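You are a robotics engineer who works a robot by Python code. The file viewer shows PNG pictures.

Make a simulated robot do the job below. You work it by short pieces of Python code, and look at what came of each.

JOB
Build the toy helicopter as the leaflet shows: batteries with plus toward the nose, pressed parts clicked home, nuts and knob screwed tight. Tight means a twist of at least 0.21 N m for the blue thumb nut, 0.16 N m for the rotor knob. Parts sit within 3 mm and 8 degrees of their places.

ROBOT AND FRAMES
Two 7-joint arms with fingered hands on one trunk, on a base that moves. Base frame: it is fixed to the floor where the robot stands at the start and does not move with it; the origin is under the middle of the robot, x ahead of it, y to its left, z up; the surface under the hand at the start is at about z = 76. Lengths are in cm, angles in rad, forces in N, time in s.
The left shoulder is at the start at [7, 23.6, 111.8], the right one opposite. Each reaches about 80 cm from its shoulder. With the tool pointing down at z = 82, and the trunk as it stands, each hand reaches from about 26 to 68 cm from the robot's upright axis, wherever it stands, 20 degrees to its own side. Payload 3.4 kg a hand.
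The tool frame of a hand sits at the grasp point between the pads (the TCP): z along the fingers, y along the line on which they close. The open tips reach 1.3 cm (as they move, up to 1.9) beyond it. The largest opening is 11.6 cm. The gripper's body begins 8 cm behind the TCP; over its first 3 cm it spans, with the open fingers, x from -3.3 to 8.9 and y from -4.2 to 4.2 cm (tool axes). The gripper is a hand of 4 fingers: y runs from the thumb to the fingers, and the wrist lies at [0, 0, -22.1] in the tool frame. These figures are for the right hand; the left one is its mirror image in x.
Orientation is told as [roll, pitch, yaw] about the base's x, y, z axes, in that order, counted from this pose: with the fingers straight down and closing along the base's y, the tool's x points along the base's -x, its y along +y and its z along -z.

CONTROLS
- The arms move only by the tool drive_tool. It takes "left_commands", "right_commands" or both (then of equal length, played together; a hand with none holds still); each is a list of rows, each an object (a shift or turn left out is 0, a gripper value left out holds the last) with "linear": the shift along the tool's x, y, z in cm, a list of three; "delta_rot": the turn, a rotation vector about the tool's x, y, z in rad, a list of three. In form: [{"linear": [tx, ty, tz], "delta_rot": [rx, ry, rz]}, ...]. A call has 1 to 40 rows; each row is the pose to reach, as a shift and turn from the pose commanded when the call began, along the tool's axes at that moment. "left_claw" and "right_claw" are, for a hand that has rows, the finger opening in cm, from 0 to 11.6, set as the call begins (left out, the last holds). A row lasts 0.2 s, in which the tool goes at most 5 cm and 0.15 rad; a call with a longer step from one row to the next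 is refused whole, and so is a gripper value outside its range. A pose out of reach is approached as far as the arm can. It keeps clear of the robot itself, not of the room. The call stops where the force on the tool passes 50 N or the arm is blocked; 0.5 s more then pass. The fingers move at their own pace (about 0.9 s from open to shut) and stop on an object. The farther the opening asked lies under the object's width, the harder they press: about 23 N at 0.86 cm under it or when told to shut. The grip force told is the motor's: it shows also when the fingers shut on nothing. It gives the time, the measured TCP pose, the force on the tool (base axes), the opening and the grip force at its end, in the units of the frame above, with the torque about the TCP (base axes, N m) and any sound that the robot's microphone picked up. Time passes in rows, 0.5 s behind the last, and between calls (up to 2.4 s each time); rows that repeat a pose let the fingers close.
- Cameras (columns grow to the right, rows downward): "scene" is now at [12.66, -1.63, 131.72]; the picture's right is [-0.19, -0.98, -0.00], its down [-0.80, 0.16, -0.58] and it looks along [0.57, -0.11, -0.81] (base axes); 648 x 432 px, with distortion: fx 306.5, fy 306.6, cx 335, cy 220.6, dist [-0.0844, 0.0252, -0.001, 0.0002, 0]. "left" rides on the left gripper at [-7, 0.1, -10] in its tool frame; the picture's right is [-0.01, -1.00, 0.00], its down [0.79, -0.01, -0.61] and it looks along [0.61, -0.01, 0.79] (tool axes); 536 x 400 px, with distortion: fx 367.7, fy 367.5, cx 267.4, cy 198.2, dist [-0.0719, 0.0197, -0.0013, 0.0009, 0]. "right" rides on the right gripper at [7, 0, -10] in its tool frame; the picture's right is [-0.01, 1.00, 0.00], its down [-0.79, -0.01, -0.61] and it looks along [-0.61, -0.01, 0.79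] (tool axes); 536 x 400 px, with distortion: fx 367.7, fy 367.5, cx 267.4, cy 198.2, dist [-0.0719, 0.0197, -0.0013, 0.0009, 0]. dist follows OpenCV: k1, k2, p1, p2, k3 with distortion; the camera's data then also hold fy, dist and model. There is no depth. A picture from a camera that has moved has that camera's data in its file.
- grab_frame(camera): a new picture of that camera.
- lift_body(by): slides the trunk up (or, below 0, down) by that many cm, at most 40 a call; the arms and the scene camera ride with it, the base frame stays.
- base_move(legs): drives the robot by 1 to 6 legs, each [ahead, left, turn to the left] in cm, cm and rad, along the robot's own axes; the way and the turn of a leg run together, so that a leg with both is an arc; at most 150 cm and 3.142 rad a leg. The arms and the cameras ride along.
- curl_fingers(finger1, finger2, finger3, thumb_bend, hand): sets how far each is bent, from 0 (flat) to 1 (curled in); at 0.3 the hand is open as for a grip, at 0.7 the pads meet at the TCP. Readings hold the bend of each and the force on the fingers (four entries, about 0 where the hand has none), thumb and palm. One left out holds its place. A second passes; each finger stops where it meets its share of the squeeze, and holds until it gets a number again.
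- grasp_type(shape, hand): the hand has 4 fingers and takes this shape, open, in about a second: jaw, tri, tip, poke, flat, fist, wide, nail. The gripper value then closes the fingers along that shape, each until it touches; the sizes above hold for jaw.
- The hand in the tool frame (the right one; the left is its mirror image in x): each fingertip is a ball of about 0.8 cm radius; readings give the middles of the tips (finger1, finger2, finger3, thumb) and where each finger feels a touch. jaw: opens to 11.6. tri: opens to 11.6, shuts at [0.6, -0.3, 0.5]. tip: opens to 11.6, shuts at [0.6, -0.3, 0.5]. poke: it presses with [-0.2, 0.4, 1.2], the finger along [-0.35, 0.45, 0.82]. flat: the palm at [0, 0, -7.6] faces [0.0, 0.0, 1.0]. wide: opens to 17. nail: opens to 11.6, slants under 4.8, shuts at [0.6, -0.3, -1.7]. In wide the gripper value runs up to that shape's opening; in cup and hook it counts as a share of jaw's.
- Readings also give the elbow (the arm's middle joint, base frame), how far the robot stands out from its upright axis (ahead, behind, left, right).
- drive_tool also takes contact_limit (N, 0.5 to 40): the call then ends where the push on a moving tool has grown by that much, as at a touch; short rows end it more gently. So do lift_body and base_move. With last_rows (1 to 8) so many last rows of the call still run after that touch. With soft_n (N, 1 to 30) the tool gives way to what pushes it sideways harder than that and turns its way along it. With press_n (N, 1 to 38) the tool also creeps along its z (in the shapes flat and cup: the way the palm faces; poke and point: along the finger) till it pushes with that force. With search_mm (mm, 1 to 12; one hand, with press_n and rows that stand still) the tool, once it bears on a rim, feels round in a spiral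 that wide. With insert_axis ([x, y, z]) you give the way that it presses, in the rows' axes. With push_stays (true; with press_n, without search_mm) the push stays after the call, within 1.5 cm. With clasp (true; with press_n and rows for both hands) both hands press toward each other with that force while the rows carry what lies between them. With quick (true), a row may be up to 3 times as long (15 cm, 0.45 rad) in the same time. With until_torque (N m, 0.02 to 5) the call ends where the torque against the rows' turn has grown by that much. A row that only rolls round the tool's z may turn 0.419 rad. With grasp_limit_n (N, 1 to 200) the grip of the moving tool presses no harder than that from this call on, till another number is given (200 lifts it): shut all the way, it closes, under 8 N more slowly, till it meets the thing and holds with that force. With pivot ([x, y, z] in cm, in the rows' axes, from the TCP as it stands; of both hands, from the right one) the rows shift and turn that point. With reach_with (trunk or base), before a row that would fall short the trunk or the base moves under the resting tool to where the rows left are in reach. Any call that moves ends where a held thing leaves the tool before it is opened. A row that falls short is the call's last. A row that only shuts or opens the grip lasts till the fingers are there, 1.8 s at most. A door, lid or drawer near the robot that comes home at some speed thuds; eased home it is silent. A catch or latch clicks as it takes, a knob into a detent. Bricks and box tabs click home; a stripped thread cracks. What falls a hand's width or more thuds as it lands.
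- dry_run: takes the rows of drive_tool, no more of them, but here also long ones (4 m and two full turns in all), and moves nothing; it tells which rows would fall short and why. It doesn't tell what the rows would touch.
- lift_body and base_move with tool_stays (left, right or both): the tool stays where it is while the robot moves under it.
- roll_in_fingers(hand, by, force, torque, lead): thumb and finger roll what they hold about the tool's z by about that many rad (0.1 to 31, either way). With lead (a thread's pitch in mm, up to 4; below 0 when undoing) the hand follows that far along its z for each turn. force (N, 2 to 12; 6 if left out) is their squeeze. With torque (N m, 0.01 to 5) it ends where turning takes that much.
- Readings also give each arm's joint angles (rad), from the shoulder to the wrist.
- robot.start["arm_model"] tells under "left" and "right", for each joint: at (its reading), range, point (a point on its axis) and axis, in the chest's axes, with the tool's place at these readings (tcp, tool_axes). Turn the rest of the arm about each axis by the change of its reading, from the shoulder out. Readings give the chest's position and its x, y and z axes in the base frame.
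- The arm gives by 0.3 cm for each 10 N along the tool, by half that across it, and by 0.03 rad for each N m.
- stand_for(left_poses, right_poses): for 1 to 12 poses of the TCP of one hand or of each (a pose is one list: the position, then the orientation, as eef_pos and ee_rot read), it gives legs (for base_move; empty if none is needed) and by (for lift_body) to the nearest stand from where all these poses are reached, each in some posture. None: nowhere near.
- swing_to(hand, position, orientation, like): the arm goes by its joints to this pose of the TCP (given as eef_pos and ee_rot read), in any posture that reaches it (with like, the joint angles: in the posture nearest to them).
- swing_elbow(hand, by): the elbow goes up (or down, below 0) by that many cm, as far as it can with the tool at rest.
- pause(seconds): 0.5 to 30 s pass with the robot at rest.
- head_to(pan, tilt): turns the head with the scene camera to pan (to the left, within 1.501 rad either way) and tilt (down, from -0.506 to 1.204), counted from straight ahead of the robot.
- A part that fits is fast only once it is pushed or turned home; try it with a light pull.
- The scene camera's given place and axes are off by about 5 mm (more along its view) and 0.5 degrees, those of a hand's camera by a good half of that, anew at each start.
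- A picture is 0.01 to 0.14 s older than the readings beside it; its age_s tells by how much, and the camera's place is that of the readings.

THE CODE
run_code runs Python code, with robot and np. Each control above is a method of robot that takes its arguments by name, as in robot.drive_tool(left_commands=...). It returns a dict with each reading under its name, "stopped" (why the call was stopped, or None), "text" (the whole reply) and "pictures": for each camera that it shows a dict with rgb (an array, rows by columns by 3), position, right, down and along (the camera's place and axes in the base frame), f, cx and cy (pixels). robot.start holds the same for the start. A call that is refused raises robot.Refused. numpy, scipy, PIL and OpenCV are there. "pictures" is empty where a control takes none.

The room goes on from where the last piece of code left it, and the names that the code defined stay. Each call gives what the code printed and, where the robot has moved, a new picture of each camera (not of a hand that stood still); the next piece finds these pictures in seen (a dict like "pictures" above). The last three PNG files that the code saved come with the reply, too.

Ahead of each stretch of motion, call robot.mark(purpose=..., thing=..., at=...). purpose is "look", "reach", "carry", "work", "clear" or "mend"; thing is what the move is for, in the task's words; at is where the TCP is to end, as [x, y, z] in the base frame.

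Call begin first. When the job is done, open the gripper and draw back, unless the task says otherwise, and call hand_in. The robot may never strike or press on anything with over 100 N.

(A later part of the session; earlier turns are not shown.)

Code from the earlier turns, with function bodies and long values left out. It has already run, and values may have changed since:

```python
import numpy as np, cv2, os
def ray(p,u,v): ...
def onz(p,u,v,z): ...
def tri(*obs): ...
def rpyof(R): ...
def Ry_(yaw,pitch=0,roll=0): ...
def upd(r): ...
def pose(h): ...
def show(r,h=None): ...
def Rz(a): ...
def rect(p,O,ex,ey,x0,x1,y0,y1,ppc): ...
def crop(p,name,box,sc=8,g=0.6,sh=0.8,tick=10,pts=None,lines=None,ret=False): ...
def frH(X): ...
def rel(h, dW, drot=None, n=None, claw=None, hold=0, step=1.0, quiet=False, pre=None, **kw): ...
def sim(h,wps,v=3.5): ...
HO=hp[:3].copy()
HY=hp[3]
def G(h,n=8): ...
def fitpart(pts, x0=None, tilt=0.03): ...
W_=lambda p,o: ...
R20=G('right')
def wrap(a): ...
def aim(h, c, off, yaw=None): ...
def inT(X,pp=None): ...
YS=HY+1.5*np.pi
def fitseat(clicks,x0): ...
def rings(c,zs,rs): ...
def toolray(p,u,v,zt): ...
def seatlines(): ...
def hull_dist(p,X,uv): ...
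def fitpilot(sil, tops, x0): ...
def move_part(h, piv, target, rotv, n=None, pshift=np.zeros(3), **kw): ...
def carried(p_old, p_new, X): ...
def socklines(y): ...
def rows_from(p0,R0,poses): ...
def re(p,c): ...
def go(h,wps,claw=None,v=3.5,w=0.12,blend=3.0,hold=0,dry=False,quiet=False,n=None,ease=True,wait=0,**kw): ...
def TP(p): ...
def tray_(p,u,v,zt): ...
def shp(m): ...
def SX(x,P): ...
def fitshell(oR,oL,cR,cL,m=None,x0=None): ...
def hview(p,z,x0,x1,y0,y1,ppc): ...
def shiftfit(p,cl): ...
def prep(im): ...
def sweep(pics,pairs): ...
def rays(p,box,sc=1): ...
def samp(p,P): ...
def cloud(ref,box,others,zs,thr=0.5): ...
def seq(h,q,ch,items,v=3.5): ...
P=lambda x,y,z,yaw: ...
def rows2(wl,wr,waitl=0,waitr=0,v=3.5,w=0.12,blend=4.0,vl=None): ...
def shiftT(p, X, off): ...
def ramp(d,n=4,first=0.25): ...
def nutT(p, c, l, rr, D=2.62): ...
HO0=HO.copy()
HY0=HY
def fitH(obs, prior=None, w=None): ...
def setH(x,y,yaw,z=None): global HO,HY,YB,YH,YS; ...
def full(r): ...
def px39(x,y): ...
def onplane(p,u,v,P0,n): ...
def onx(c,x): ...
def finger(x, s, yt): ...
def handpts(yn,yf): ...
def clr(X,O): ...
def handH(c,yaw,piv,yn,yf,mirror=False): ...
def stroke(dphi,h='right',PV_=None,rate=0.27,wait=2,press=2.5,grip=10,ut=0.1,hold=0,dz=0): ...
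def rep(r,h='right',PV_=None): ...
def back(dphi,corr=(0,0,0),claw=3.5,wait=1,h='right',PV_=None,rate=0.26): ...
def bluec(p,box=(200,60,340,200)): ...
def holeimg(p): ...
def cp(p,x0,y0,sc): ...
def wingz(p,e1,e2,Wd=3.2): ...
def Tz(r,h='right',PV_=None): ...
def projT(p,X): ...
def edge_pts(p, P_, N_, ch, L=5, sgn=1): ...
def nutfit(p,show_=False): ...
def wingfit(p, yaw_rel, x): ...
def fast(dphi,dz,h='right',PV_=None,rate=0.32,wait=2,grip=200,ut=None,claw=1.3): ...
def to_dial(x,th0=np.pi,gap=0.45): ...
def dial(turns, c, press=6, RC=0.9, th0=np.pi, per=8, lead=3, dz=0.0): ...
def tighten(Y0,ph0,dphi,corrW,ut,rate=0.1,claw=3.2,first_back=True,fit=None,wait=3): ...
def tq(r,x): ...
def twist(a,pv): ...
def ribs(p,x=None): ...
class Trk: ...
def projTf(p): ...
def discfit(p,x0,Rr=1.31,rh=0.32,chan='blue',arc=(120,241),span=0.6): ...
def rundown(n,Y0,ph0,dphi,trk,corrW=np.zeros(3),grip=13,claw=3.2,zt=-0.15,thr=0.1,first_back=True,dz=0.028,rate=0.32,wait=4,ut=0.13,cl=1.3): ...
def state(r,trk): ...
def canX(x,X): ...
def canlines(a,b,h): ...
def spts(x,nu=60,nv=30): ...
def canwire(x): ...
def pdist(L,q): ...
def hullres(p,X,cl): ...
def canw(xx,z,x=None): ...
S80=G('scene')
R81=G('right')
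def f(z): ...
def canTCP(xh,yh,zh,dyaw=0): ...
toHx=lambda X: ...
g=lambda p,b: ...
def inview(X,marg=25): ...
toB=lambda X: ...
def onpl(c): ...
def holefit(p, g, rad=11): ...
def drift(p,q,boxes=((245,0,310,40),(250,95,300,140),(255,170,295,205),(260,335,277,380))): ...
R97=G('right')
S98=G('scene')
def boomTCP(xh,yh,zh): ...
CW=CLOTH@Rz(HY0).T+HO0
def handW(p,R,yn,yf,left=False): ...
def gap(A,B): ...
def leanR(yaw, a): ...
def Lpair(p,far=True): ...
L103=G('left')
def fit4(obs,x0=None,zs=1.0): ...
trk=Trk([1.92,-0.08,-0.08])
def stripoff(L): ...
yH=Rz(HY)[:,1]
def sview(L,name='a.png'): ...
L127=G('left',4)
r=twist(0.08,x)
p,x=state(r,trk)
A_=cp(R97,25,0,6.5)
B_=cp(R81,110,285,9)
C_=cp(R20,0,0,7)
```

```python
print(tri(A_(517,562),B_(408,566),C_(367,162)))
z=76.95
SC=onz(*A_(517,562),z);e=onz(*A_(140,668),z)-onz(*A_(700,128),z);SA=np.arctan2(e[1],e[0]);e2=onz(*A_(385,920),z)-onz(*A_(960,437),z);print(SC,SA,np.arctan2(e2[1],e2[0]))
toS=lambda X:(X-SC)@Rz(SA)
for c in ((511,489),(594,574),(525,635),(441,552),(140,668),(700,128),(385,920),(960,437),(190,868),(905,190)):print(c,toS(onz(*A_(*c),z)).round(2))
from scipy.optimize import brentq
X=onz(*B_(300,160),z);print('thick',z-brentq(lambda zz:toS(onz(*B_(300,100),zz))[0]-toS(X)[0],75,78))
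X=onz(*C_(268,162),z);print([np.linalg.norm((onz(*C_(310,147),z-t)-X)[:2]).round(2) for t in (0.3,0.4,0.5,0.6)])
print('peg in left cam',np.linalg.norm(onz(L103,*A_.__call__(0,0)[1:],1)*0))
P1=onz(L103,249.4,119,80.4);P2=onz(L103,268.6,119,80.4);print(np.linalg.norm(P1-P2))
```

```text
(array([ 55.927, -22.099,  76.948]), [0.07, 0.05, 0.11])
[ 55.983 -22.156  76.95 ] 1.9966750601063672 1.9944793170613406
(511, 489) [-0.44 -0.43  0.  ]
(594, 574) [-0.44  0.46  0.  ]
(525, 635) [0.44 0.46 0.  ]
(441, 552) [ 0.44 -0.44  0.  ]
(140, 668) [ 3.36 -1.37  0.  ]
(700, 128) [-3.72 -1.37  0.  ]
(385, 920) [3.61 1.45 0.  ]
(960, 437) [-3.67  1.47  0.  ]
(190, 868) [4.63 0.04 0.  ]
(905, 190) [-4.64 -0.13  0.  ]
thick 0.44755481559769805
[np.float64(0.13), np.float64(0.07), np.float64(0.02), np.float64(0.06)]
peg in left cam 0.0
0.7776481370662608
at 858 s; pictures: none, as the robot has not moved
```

```python
p_,R_=pose('right');pl,Rl=pose('left')
LW=frH([-22,-16,14]);Ysb=SA
hov=np.r_[(SC-Ry_(Ysb)@[1.9,0,0])[:2],82.5]
wr=[(p_+[0,0,3],R_),P(53.5,10,88,0.7),P(55,-6,88.5,1.4),P(hov[0],hov[1]+1,85,Ysb),P(*hov,Ysb)]
wl=[(pl+[0,0,4]+0.3*yH,Rl),(frH([-24,-1,12]),Ry_(1.3)),(LW,Ry_(YS))]
a=rows2(wl,wr,waitl=3,waitr=3,v=3.4,w=0.13,vl=2.6);print(len(a['right_commands']),robot.dry_run(**a)['text'])
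robot.mark(purpose='reach',thing='white stabiliser',at=[float(hov[0]),float(hov[1]),77.7])
r=upd(robot.drive_tool(**a,left_claw=3.6,right_claw=3.8));show(r)
r=upd(robot.grasp_type(shape='nail',hand='right'));show(r,'right');print(r['right_fingertips'])
R128=G('right');L128=G('left')
```

```text
19 every row is in reach
left fingertips at the last pose, as now bent (base frame): [[42.6, 34.1, 92.8], [45.2, 31.2, 92.9], [46.8, 33.5, 92.9], [43.2, 34.9, 92.9]]
right fingertips at the last pose, as now bent (base frame): [[54.1, -22.8, 82.0], [53.7, -18.9, 82.1], [54.6, -18.5, 82.0], [57.4, -21.3, 82.1]]
left pos [44.56, 33.49, 93.29] rot [-0.005, 0.003, 2.531] F [-0.6, 0.0, -0.4] T [0.0, 0.0, -0.02] w 3.64 gf 0.1
right pos [54.98, -20.32, 82.55] rot [-0.004, -0.005, 1.983] F [0.3, 0.1, -1.0] T [0.0, 0.01, 0.01] w 3.93 gf 0.0
  t 863.5 stopped: None ["left joints allow a turn about the tool's z of: [4.538, -1.222]", "right joints allow a turn about the tool's z of: [2.269, -3.665]"]
right pos [54.98, -20.4, 82.69] rot [-0.004, -0.005, 1.983] F [-0.3, -0.5, 1.2] T [-0.02, -0.01, 0.04] w 11.55 gf 0.0
  t 864.4 stopped: None []
[[1.95, 6.56, 0.47], [-1.9, 6.42, 0.54], [-1.91, -6.44, 0.51], [1.81, -6.5, 0.51]]
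at 864 s; pictures: scene, right, left
```

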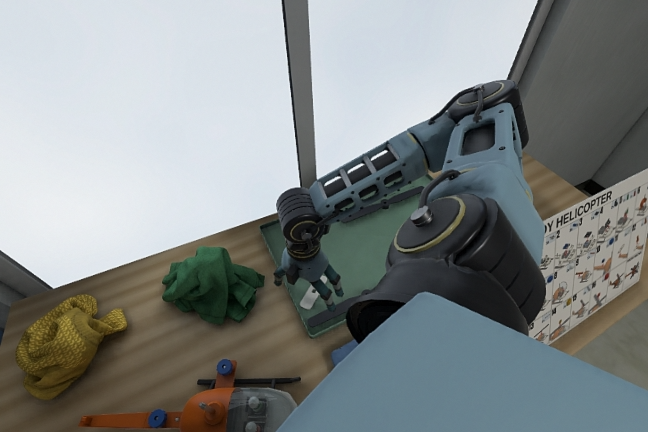

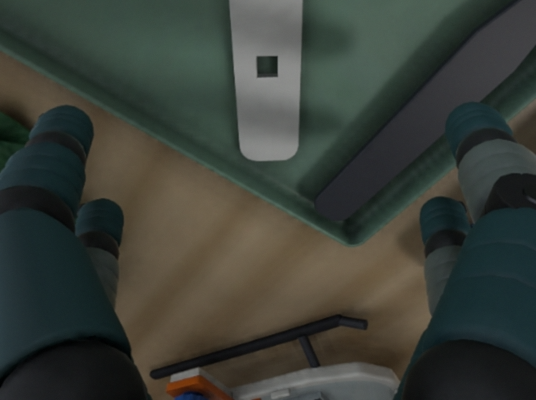

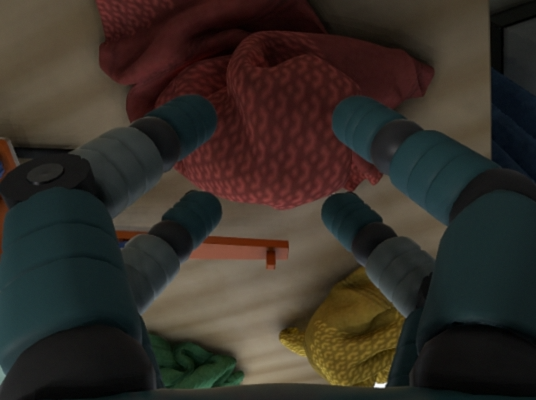

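```python
r=rel('right',[0,0,-1.5],n=4,claw=3.85)
R129=G('right');crop(R129,'a.png',(0,0,536,400),2.2);S129=G('scene',8);crop(S129,'b.png',(260,230,380,340),8)
print({k:v for k,v in r.items() if k.startswith('right_') and 'bend' in k})
```

```text
right pos [54.93, -20.38, 80.91] rot [-0.004, -0.005, 1.983] F [0.3, 0.1, -0.1] T [0.03, 0.01, 0.01] w 4.26 gf 4.1
  t 865.8 stopped: None ["right joints allow a turn about the tool's z of: [2.094, -3.665]"]
  tips [[1.96, 2.68, -1.53], [-1.97, 2.67, -1.42], [-1.89, -2.77, -1.47], [1.81, -2.62, -1.49]] ff [0.1, 0.1, 0.0, 0.0, 0.0, 0.0]
{'right_bend': [0.6, 0.59, 0.6, 0.48]}
at 866 s; pictures: scene, right, a.png, b.png
```

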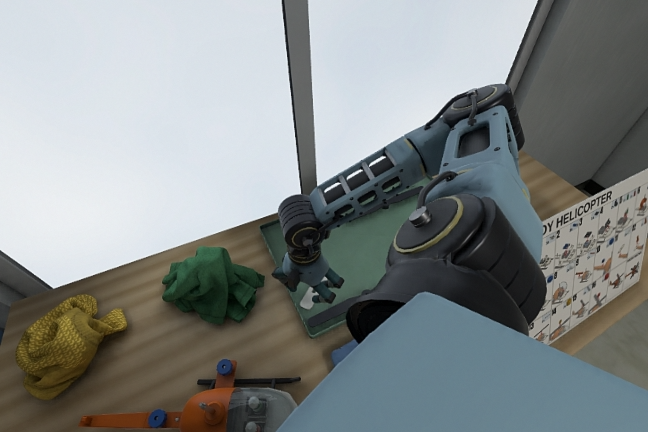

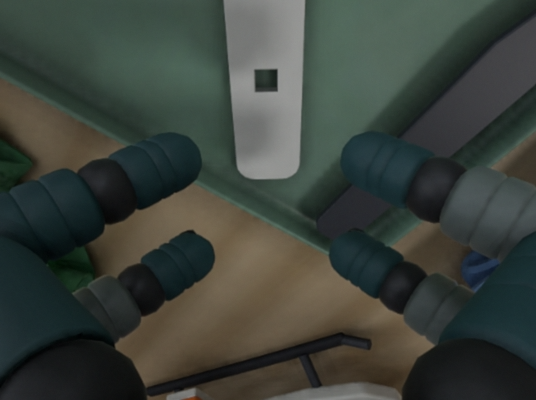

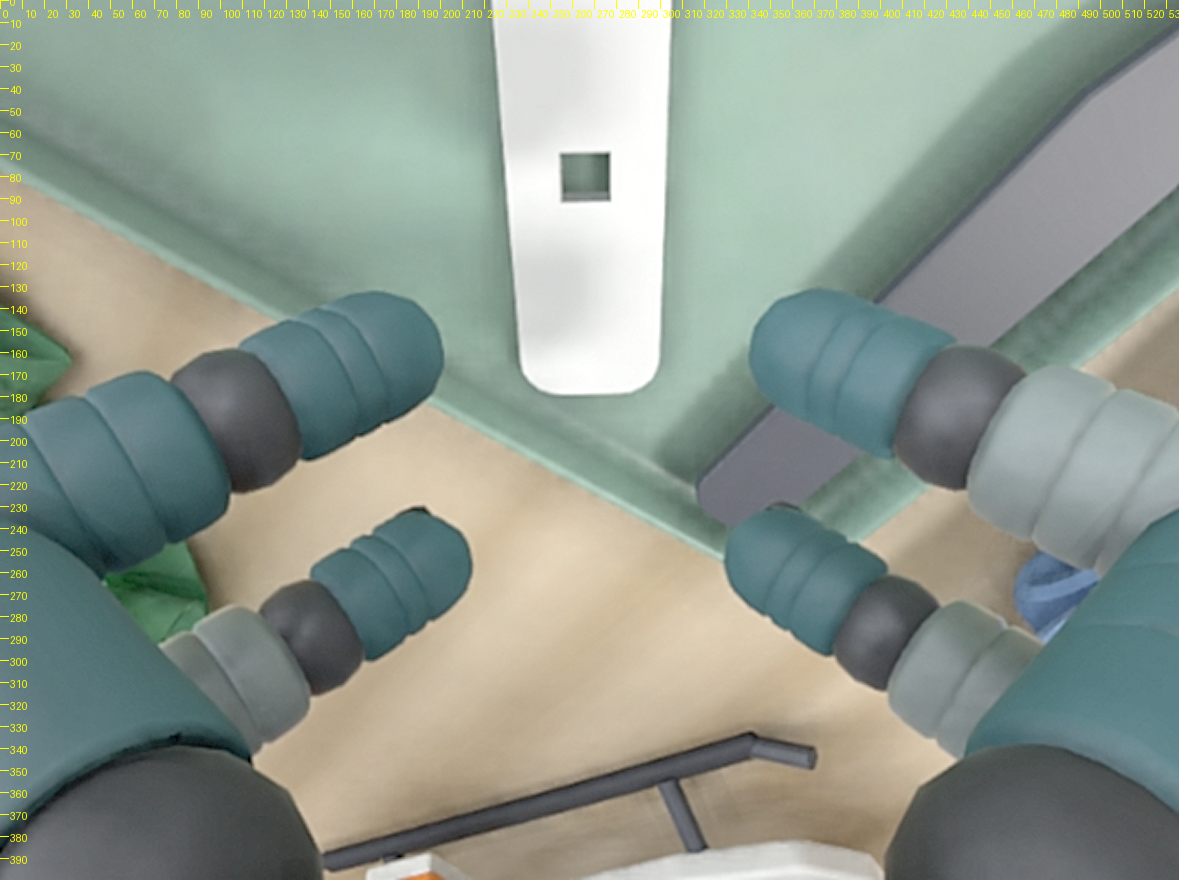

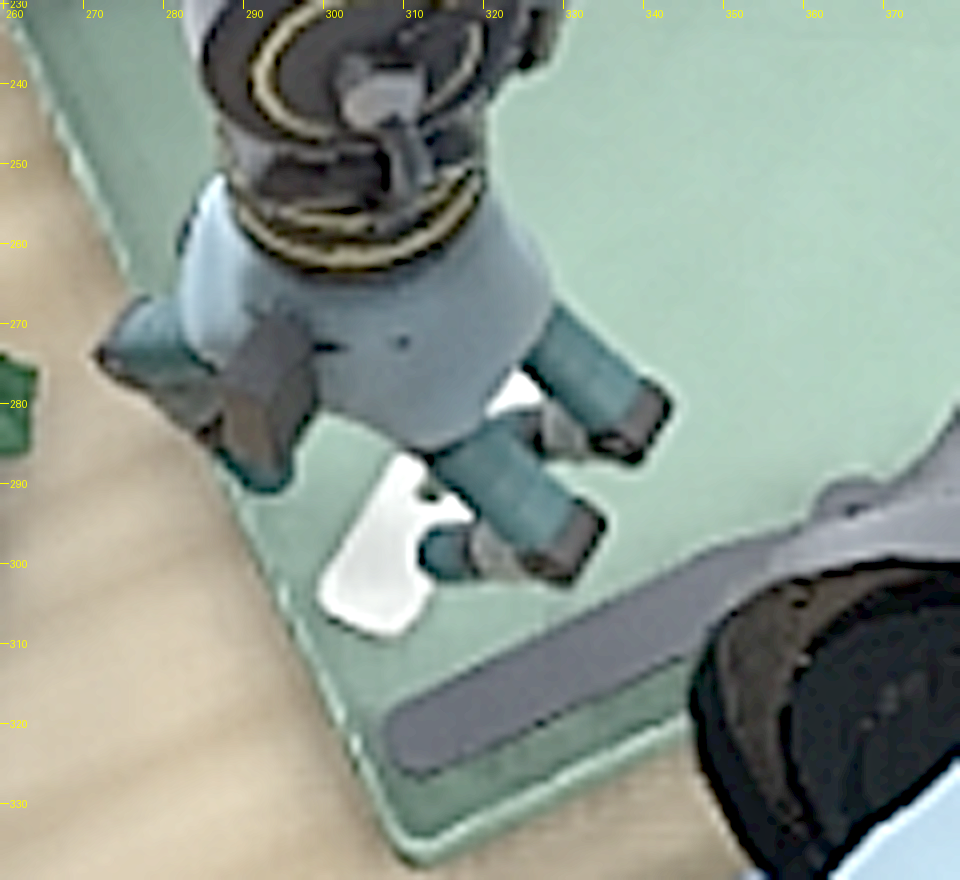

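```python
A_=cp(R129,0,0,2.2);tp,tR=TP(R129);print(tp,rpyof(tR))
for zt in (3.8,4.0,4.2):
    print(zt,np.linalg.norm(tray_(*A_(506,177),zt)-tray_(*A_(667,177),zt)))
zt=tp[2]-76.95;hc=tray_(*A_(585.5,177),zt);print('hole',hc)
e1=[tray_(*A_(*c),zt) for c in ((493,2),(519,350))];e2=[tray_(*A_(*c),zt) for c in ((672,2),(660,350))];print(e1,e2)
ang=np.mean([(e[0][1]-e[1][1])/(e[0][0]-e[1][0]) for e in (e1,e2)]);print('ang',ang)
print('wall',[(tray_(*A_(*c),zt-0.7)-hc).round(2) for c in ((100,222),(270,308),(440,398),(600,486))])
print('blade',[(tray_(*A_(*c),zt-0.6)-hc).round(2) for c in ((697,485),(770,410),(880,297),(1000,178))])
# finger joints from the picture (x=1.9 plane)
for c in ((372,352),(238,420),(820,352),(960,415)):
    o,d=ray(*A_(*c));o=tR.T@(o-tp);d=tR.T@d;print((o+d*(1.917-o[0])/d[0]).round(2))
```

```text
[ 54.92  -20.347  80.816] [-0.003 -0.004  1.983]
3.8 2.800509958026635
4.0 2.840918287477119
4.2 2.881326616927604
hole [ 2.22  -0.182  3.866]
[array([ 5.032, -1.59 ,  3.866]), array([-1.282, -1.554,  3.866])] [array([5.   , 1.196, 3.866]), array([-1.313,  1.267,  3.866])]
ang -0.008506477234549312
wall [array([-0.36, -8.51, -0.7 ]), array([-2.11, -5.87, -0.7 ]), array([-4.17, -2.94, -0.7 ]), array([-6.5 ,  0.24, -0.7 ])]
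blade [array([-6.58,  2.34, -0.6 ]), array([-4.6 ,  3.68, -0.6 ]), array([-2.06,  5.41, -0.6 ]), array([ 0.19,  7.03, -0.6 ])]
[ 1.92 -2.83 -1.46]
[ 1.92 -4.03 -2.88]
[ 1.92  2.71 -1.56]
[ 1.92  3.96 -2.91]
at 866 s; pictures: none, as the robot has not moved
```

```python
c=np.array([hc[0]+0.05,hc[1]+0.06,0])
rows=[dict(linear=[float(c[0]*k),float(c[1]*k),z],delta_rot=[0,0,float(ang*k)]) for k,z in ((0.45,0.9),(0.85,2.2),(1,3.4),(1,4.2),(1,4.65))]
r=upd(robot.drive_tool(right_commands=rows));show(r,'right')
r=upd(robot.drive_tool(right_commands=[dict(linear=[0,0,0])]*4,press_n=3));show(r,'right');print(r['right_fingertips'],r.get('right_touch'),r['right_finger forces'])
R130=G('right');crop(R130,'a.png',(130,60,410,340),3.5)
```

```text
right pos [56.02, -22.47, 76.35] rot [-0.002, -0.001, 1.993] F [0.2, 0.7, 0.5] T [0.02, 0.0, 0.01] w 3.84 gf 0.0
  t 867.2 stopped: None ["right joints allow a turn about the tool's z of: [2.269, -3.665]"]
right pos [56.01, -22.34, 75.92] rot [-0.004, -0.003, 1.993] F [-0.8, -0.1, -0.1] T [-0.03, -0.01, 0.02] w 3.84 gf 0.1
  t 868.2 stopped: None ["right joints allow a turn about the tool's z of: [2.269, -3.665]"]
[[1.96, 2.54, -1.66], [-1.88, 2.58, -1.64], [-1.84, -2.68, -1.58], [1.87, -2.61, -1.61]] None [0.1, 0.1, 0.0, 0.0, 0.1, 0.1]
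at 868 s; pictures: scene, right, a.png
```

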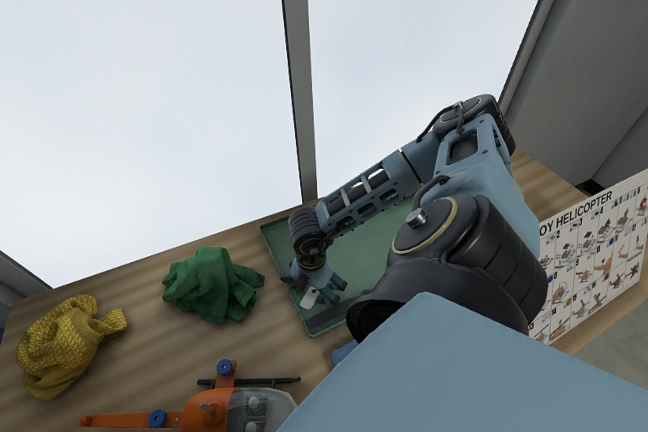

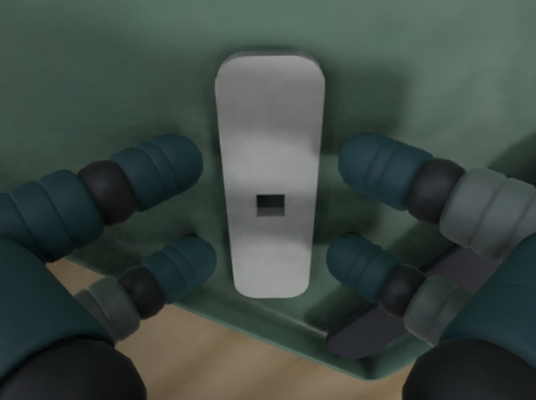

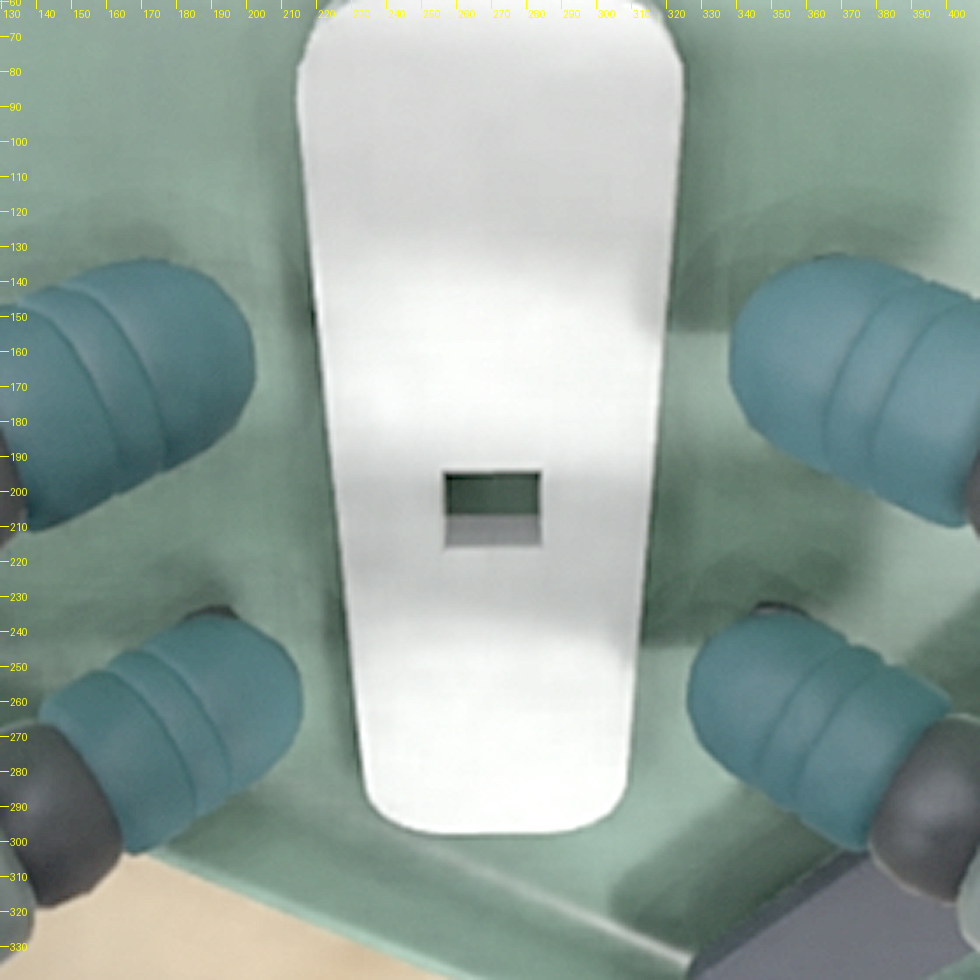

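```python
r=upd(robot.drive_tool(right_commands=[dict(linear=[0,0,0.1])]*4,press_n=3));show(r,'right');print(r['right_fingertips'],r.get('right_touch'),r['right_finger forces'])
if r.get('right_touch'):
    r=upd(robot.drive_tool(right_commands=[dict(linear=[0,0,0])]*6,right_claw=0,grasp_limit_n=5,press_n=3));show(r,'right');print(r['right_fingertips'],r.get('right_touch'),r['right_finger forces'])
R131=G('right');crop(R131,'a.png',(130,40,410,320),3.5)
```

```text
right pos [55.95, -22.29, 75.76] rot [-0.004, -0.001, 1.993] F [-0.7, 0.2, 3.2] T [-0.02, -0.04, 0.0] w 3.79 gf 0.0
  t 869.2 stopped: None ["right joints allow a turn about the tool's z of: [2.269, -3.665]"]
[[1.96, 2.54, -1.66], [-1.88, 2.58, -1.64], [-1.84, -2.68, -1.58], [1.87, -2.61, -1.61]] [[1.85, 2.56, -0.69], [-1.88, 2.52, -0.69], None, [2.15, -2.54, -0.66]] [1.2, 0.9, 0.0, 0.0, 1.2, 0.0]
right pos [55.95, -22.27, 75.79] rot [-0.003, -0.001, 1.993] F [-0.7, 0.5, 7.1] T [0.02, -0.01, 0.0] w 1.97 gf 5.0
  t 870.9 stopped: None ["right joints allow a turn about the tool's z of: [2.269, -3.665]"]
[[1.9, 1.64, -1.84], [-1.94, 1.75, -1.92], [-1.84, -1.75, -1.9], [1.87, -1.6, -1.8]] [[2.03, 1.46, -1.02], [-1.82, 1.3, -1.05], [-2.03, -1.44, -1.02], [1.79, -1.37, -1.12]] [3.1, 3.2, 4.2, 0.1, 3.1, 0.0]
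at 871 s; pictures: scene, right, a.png
```

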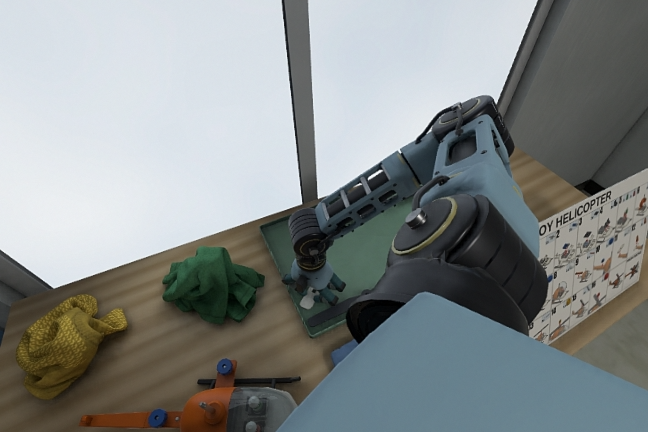

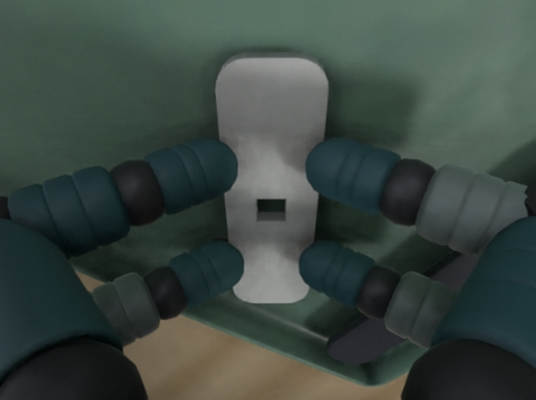

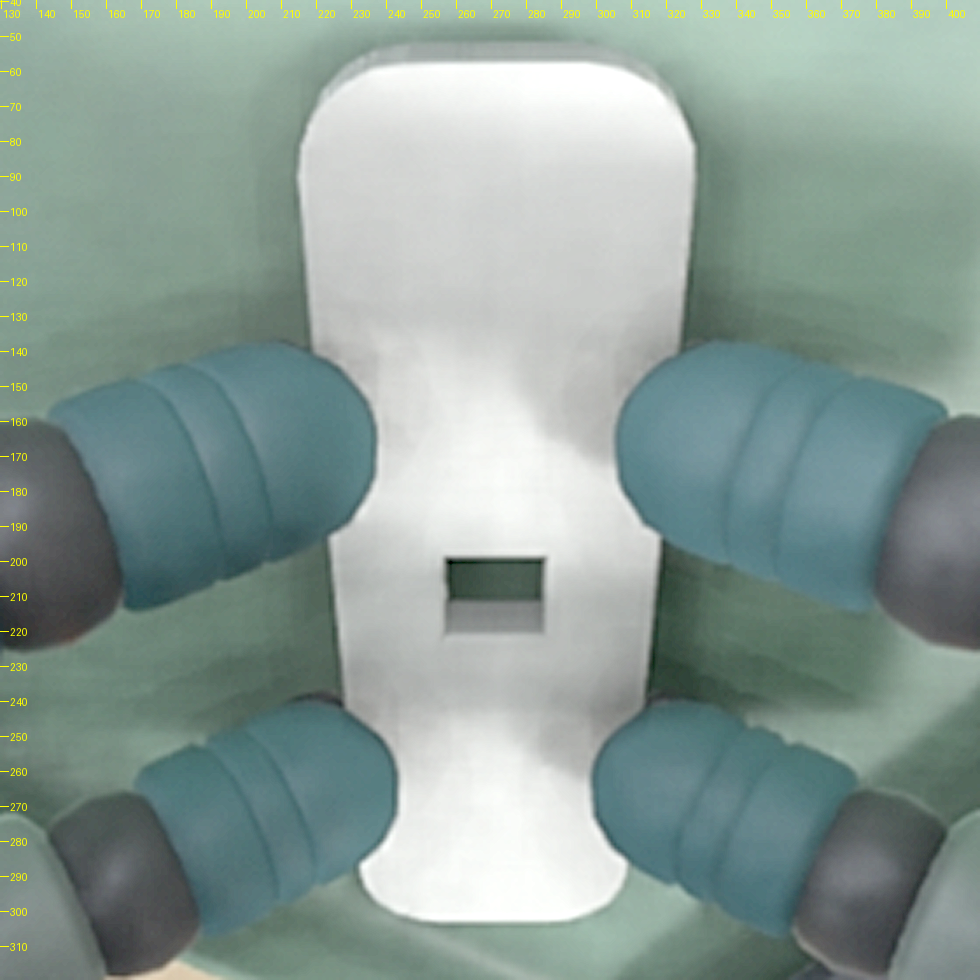

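```python
robot.mark(purpose='carry',thing='white stabiliser',at=[float(v) for v in frH([-22.1,0,0.3])])
r=rel('right',[0,0,2.6],n=4);print(r.get('right_touch'))
R132=G('right');crop(R132,'a.png',(130,40,410,320),3.5);A_=cp(R132,130,40,3.5)
```

```text
right pos [56.03, -22.4, 78.19] rot [-0.004, -0.004, 1.994] F [0.5, -0.3, -0.6] T [-0.01, 0.02, 0.01] w 1.9 gf 4.8
  t 872.2 stopped: None ["right joints allow a turn about the tool's z of: [2.269, -3.665]"]
  tips [[1.94, 1.63, -1.78], [-1.85, 1.67, -1.78], [-1.85, -1.6, -1.85], [1.88, -1.65, -1.92]] ff [1.4, 1.5, 1.4, 0.0, 1.3, 0.0]
[[1.81, 1.4, -1.05], [-1.85, 1.42, -1.01], [-1.84, -1.45, -0.97], [1.87, -1.38, -0.98]]
at 872 s; pictures: scene, right, a.png
```

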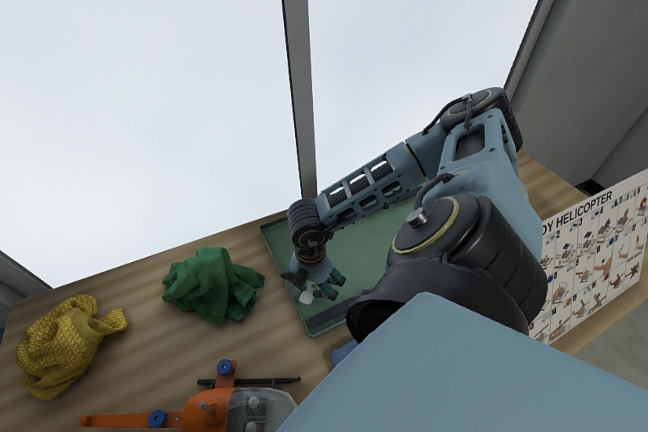

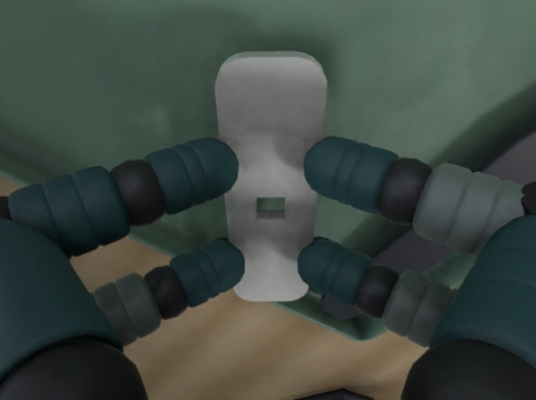

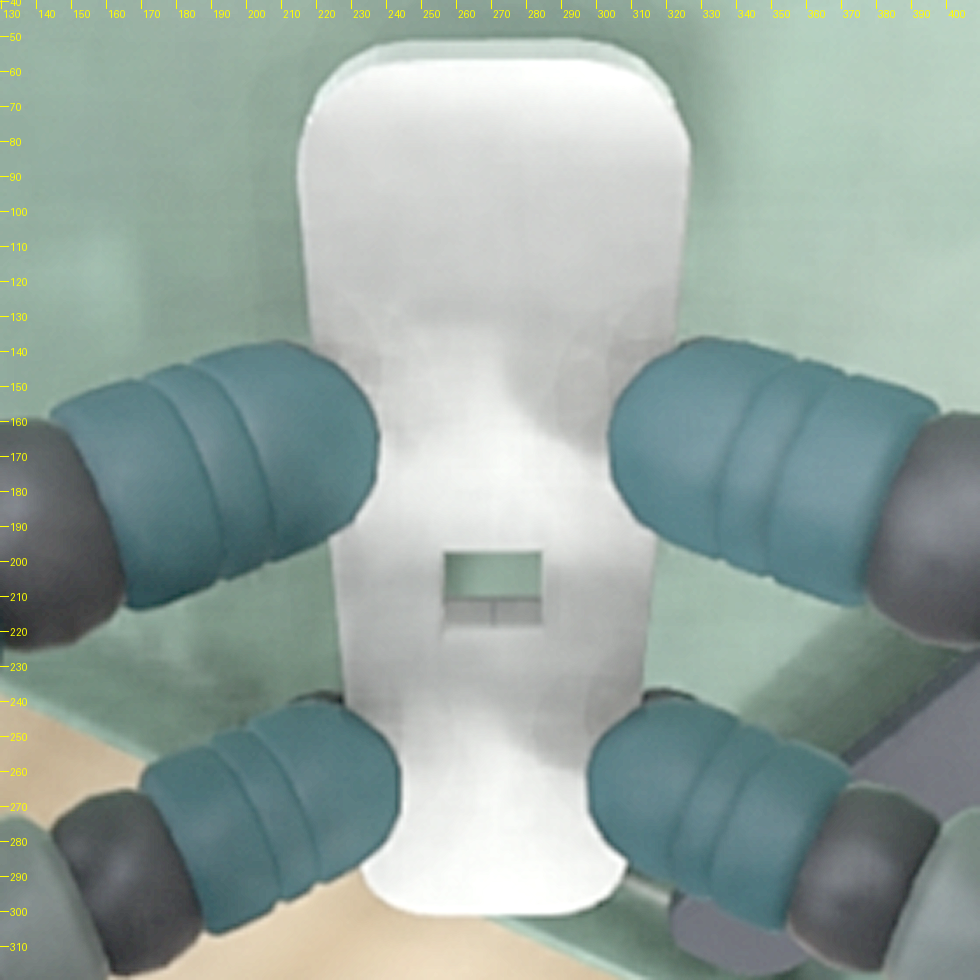

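```python
HT=tray_(*A_(493,589),-1.17);print(HT,np.linalg.norm(tray_(*A_(316,335),-1.17)-tray_(*A_(676,335),-1.17)),tray_(*A_(493,58),-1.17),tray_(*A_(493,914),-1.17))
Rn_=p;tp,tR=TP(Rn_);stud=tp+tR@x;pin=tp+tR@tray_(Rn_,217.6,35.0,1.27);dv=pin-stud;print(stud,pin,np.linalg.norm(dv[:2]),np.arctan2(dv[1],dv[0]))
crop(L128,'a.png',(130,215,310,290),7);B_=cp(L128,130,215,7)
S132=G('scene',8);crop(S132,'b.png',(60,350,260,432),6);C_=cp(S132,60,350,6)
```

```text
[-0.034 -0.055 -1.17 ] 2.770576767893666 [ 4.558 -0.034 -1.17 ] [-4.656 -0.077 -1.17 ]
[51.181 14.108 81.911] [49.363 11.815 80.483] 2.9268221672785906 -2.2410024826855057
at 872 s; pictures: a.png, b.png
```

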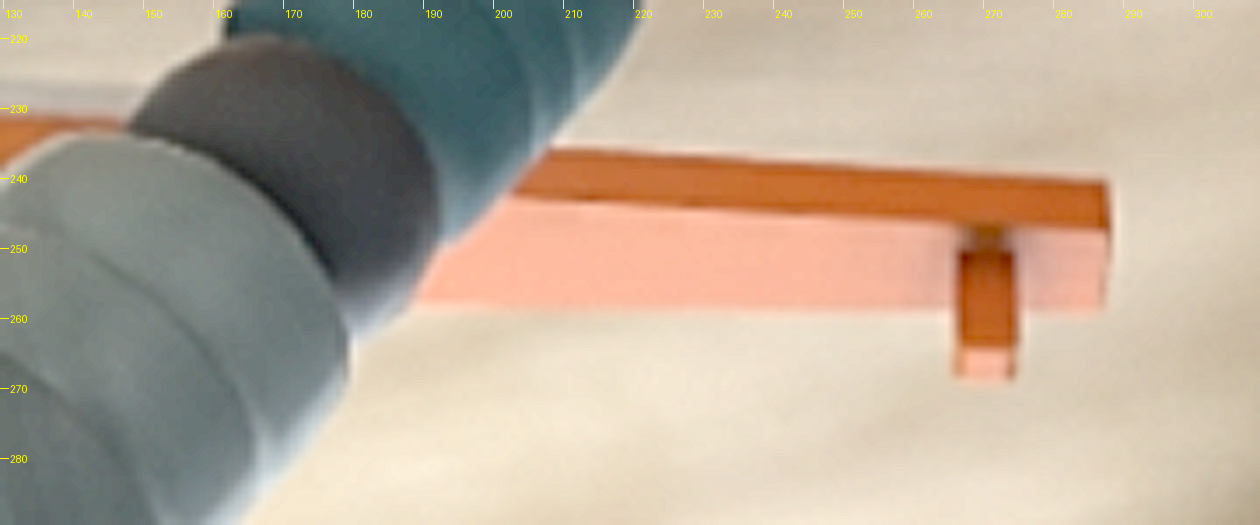

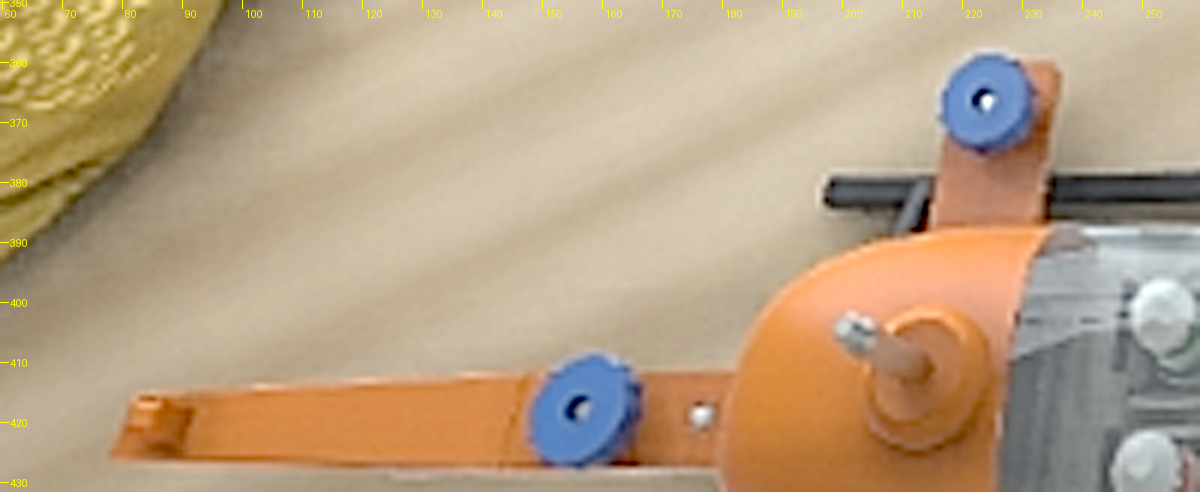

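```python
zb=HO[2]+1.0
n1,n2,f1,f2=[onz(*B_(*c),zb) for c in ((513,197),(1110,228),(420,303),(1103,312))]
an=np.arctan2(*(n1-n2)[1::-1]);af=np.arctan2(*(f1-f2)[1::-1]);print(an,af,(an+af)/2)
pegL=onz(*B_(985,363),zb+1.65);print(pegL)
a,b=onz(*C_(702,414),zb),onz(*C_(121,426),zb);print('scene yaw',np.arctan2(*(a-b)[1::-1]),onz(*C_(148,404),zb+1.65),onz(*C_(580,408),zb+1.45))
yw=(an+af)/2*0.5+np.arctan2(*(a-b)[1::-1])*0.5
o_=stud-Rz(yw)@[-9.77,0,0];setH(o_[0],o_[1],yw,HO0[2]+0.05);print(HO,HY,frH([-22.1,0,2.65]),'moved',HO-HO0,HY-HY0)
yH=Rz(HY)[:,1];xH=Rz(HY)[:,0]
HT=tray_(*A_(493,589),-1.1)
def stabTCP(xh,yh,zh):
    R=Ry_(YS+0.005);return (frH([xh,yh,zh])-R@(HT+[0,0,0.45]),R)
p_,R_=pose('right');w2=stabTCP(-22.1,1.25,3.75)
wps=[(p_+[0,0,3],R_),P(56,-8,86,2.2),P(58,10,86,2.4),(w2[0]+[0,0,2.0]+1.0*yH,w2[1]),w2];sim('right',wps)
print(clr(handW(*w2,2.7,2.7),CW),gap(handW(*w2,2.7,2.7),handW(*pose('left'),2.6,2.6,True)))
```

```text
-2.2488286335122956 -2.194311263689863 -2.221569948601079
[58.429 24.333 82.033]
scene yaw -2.218655357160984 [58.645 24.466 82.033] [50.958 14.784 81.833]
[45.274  6.327 79.433] -2.2201126528810313 [58.636 23.929 82.083] moved [-0.237 -3.747  0.05 ] -0.3803699100498683
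  maxerr 0.0 minmargin 0.26 leaf 19.5 min elbow z 107.2 end [ 1.12  -0.115 -1.366  0.908 -2.077  1.487  0.426] [ 50.692  -5.794 108.605]
5.251821285322734 10.134021574723834
at 872 s; pictures: none, as the robot has not moved
```

```python
r=go('right',wps,v=3.2,blend=5);print(r.get('right_touch'))
R133=G('right');L133=G('left')
crop(R133,'a.png',(190,130,350,310),6);A_=cp(R133,190,130,6);crop(L133,'b.png',(200,200,340,330),7);B_=cp(L133,200,200,7)
```

```text
right pos [55.87, -8.27, 85.55] rot [-0.001, 0.002, 2.198] F [0.6, 0.3, -0.1] T [0.01, 0.02, 0.0] w 0.32 gf 0.1
  t 874.3 stopped: stopped in row 8 (right hand): the held thing left the tool; the commanded pose is now the measured one ["right joints allow a turn about the tool's z of: [2.269, -3.84]", 'heard: thud', 'stopped in row 8 (right hand): the held thing left the tool; the commanded pose is now the measured one']
None
at 874 s; pictures: scene, right, a.png, b.png
```

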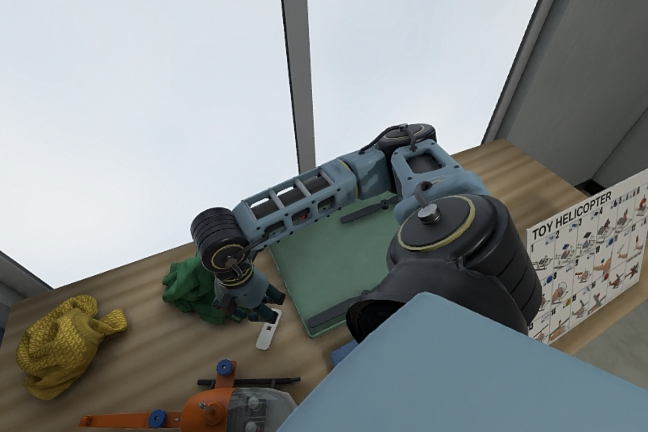

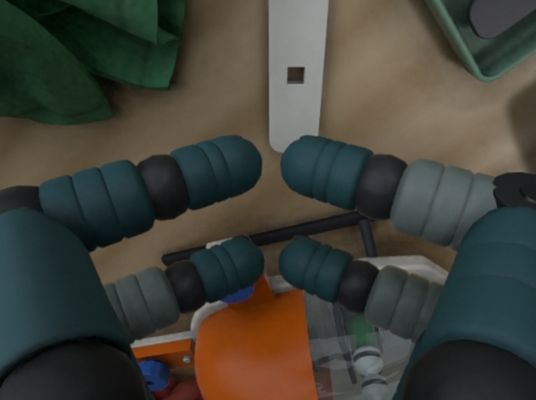

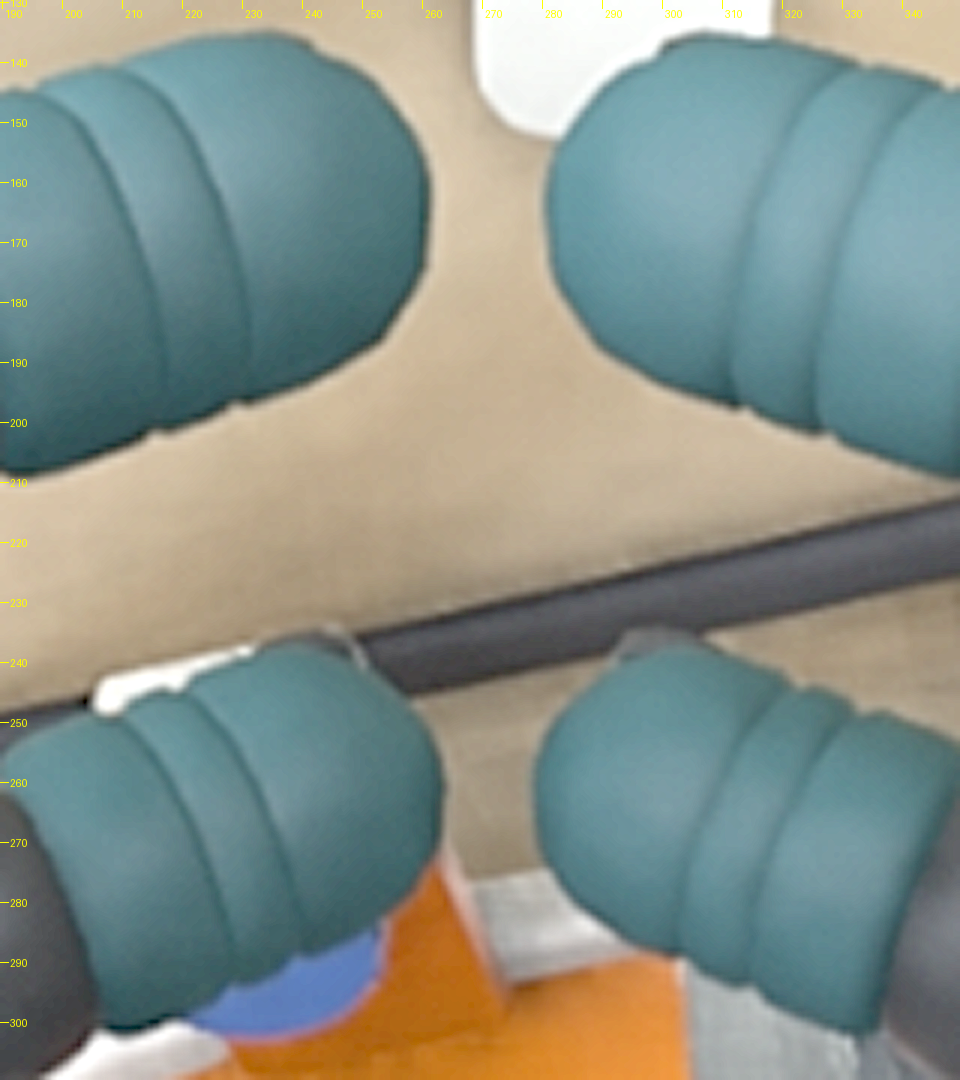

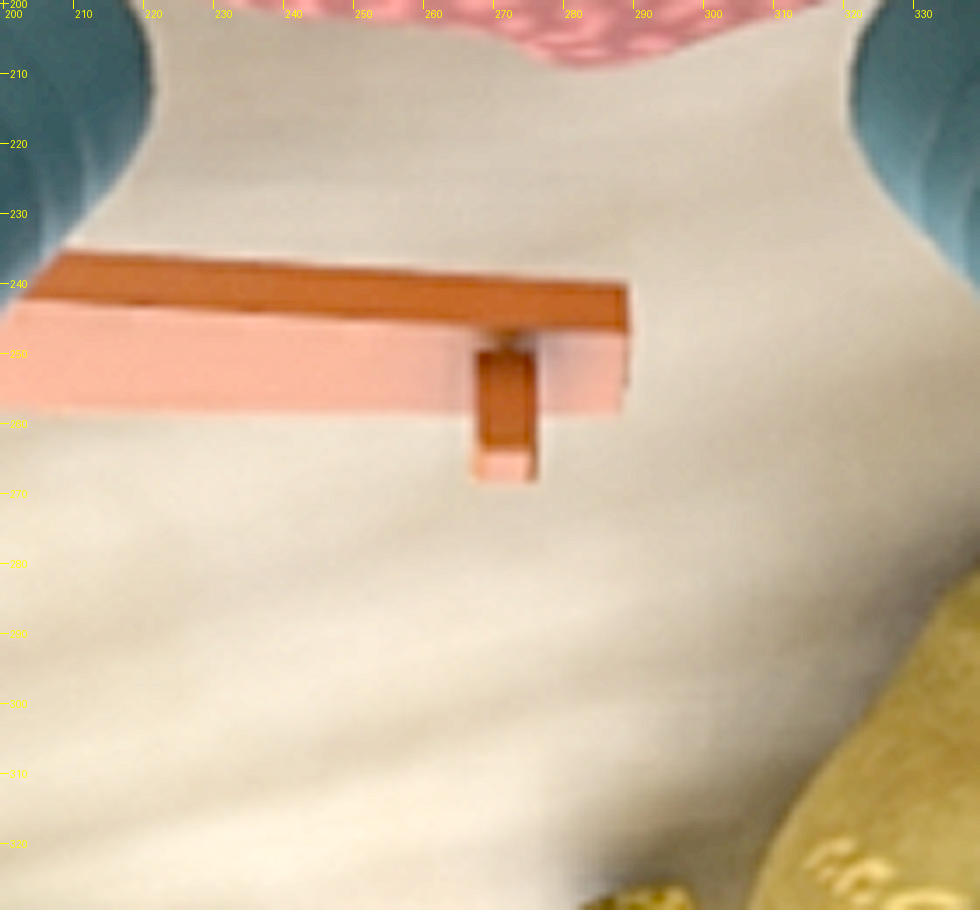

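```python
print(r['right_fingertips'])
xs=np.arange(52,80,0.25);ys=np.arange(-16,12,0.25);zs=np.arange(76,94,0.3)
def samp(p,z): return rect(p,[0,0,z],np.array([1.,0,0]),np.array([0,1.,0]),52,80,-16,12,4).astype(np.float32)
cost=[]
for z in zs:
    a=samp(S80,z);b=samp(S98,z);ga=a[...,1];gb=b[...,1]
    m=lambda v:cv2.blur(v,(9,9));ncc=(m(ga*gb)-m(ga)*m(gb))/np.sqrt((m(ga*ga)-m(ga)**2+4)*(m(gb*gb)-m(gb)**2+4))
    green=((a[...,1]-a[...,0])>6)&((b[...,1]-b[...,0])>6);cost.append(np.where(green,ncc,-1))
cost=np.array(cost);zz=zs[cost.argmax(0)];ok=cost.max(0)>0.6
GC=np.array([[xs[j],ys[i],zz[i,j]] for i in range(len(ys)) for j in range(len(xs)) if ok[i,j]]);print(len(GC))
print('      ',list(range(56,76,2)))
for y0 in range(-14,10,2):
    print('%4d'%y0,[int(np.percentile(GC[m_][:,2],80)) if (m_:=((abs(GC[:,0]-x0)<1)&(abs(GC[:,1]-y0)<1))).sum()>8 else 0 for x0 in range(56,76,2)])
S133=G('scene',8);crop(S133,'a.png',(150,220,350,400),5);crop(R133,'b.png',(230,0,370,170),6);A_=cp(R133,230,0,6)
```

```text
[[1.92, 0.96, -1.82], [-1.94, 0.94, -1.75], [-1.89, -1.0, -1.74], [1.85, -1.06, -1.77]]
5758
       [56, 58, 60, 62, 64, 66, 68, 70, 72, 74]
 -14 [0, 0, 0, 0, 0, 79, 78, 93, 91, 89]
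 -12 [0, 93, 89, 0, 79, 78, 79, 93, 92, 90]
 -10 [0, 0, 81, 78, 79, 79, 80, 93, 92, 90]
  -8 [0, 92, 79, 79, 80, 80, 88, 87, 93, 91]
  -6 [0, 0, 78, 78, 79, 92, 90, 87, 93, 91]
  -4 [0, 0, 77, 77, 79, 83, 90, 88, 93, 92]
  -2 [0, 91, 89, 78, 85, 84, 85, 87, 86, 93]
   0 [0, 0, 0, 88, 77, 87, 86, 85, 84, 93]
   2 [0, 0, 0, 0, 0, 76, 84, 83, 83, 84]
   4 [0, 0, 0, 0, 0, 0, 0, 77, 81, 78]
   6 [0, 0, 0, 0, 0, 0, 0, 0, 0, 78]
   8 [0, 0, 0, 0, 0, 0, 0, 0, 0, 0]
at 874 s; pictures: a.png, b.png
```

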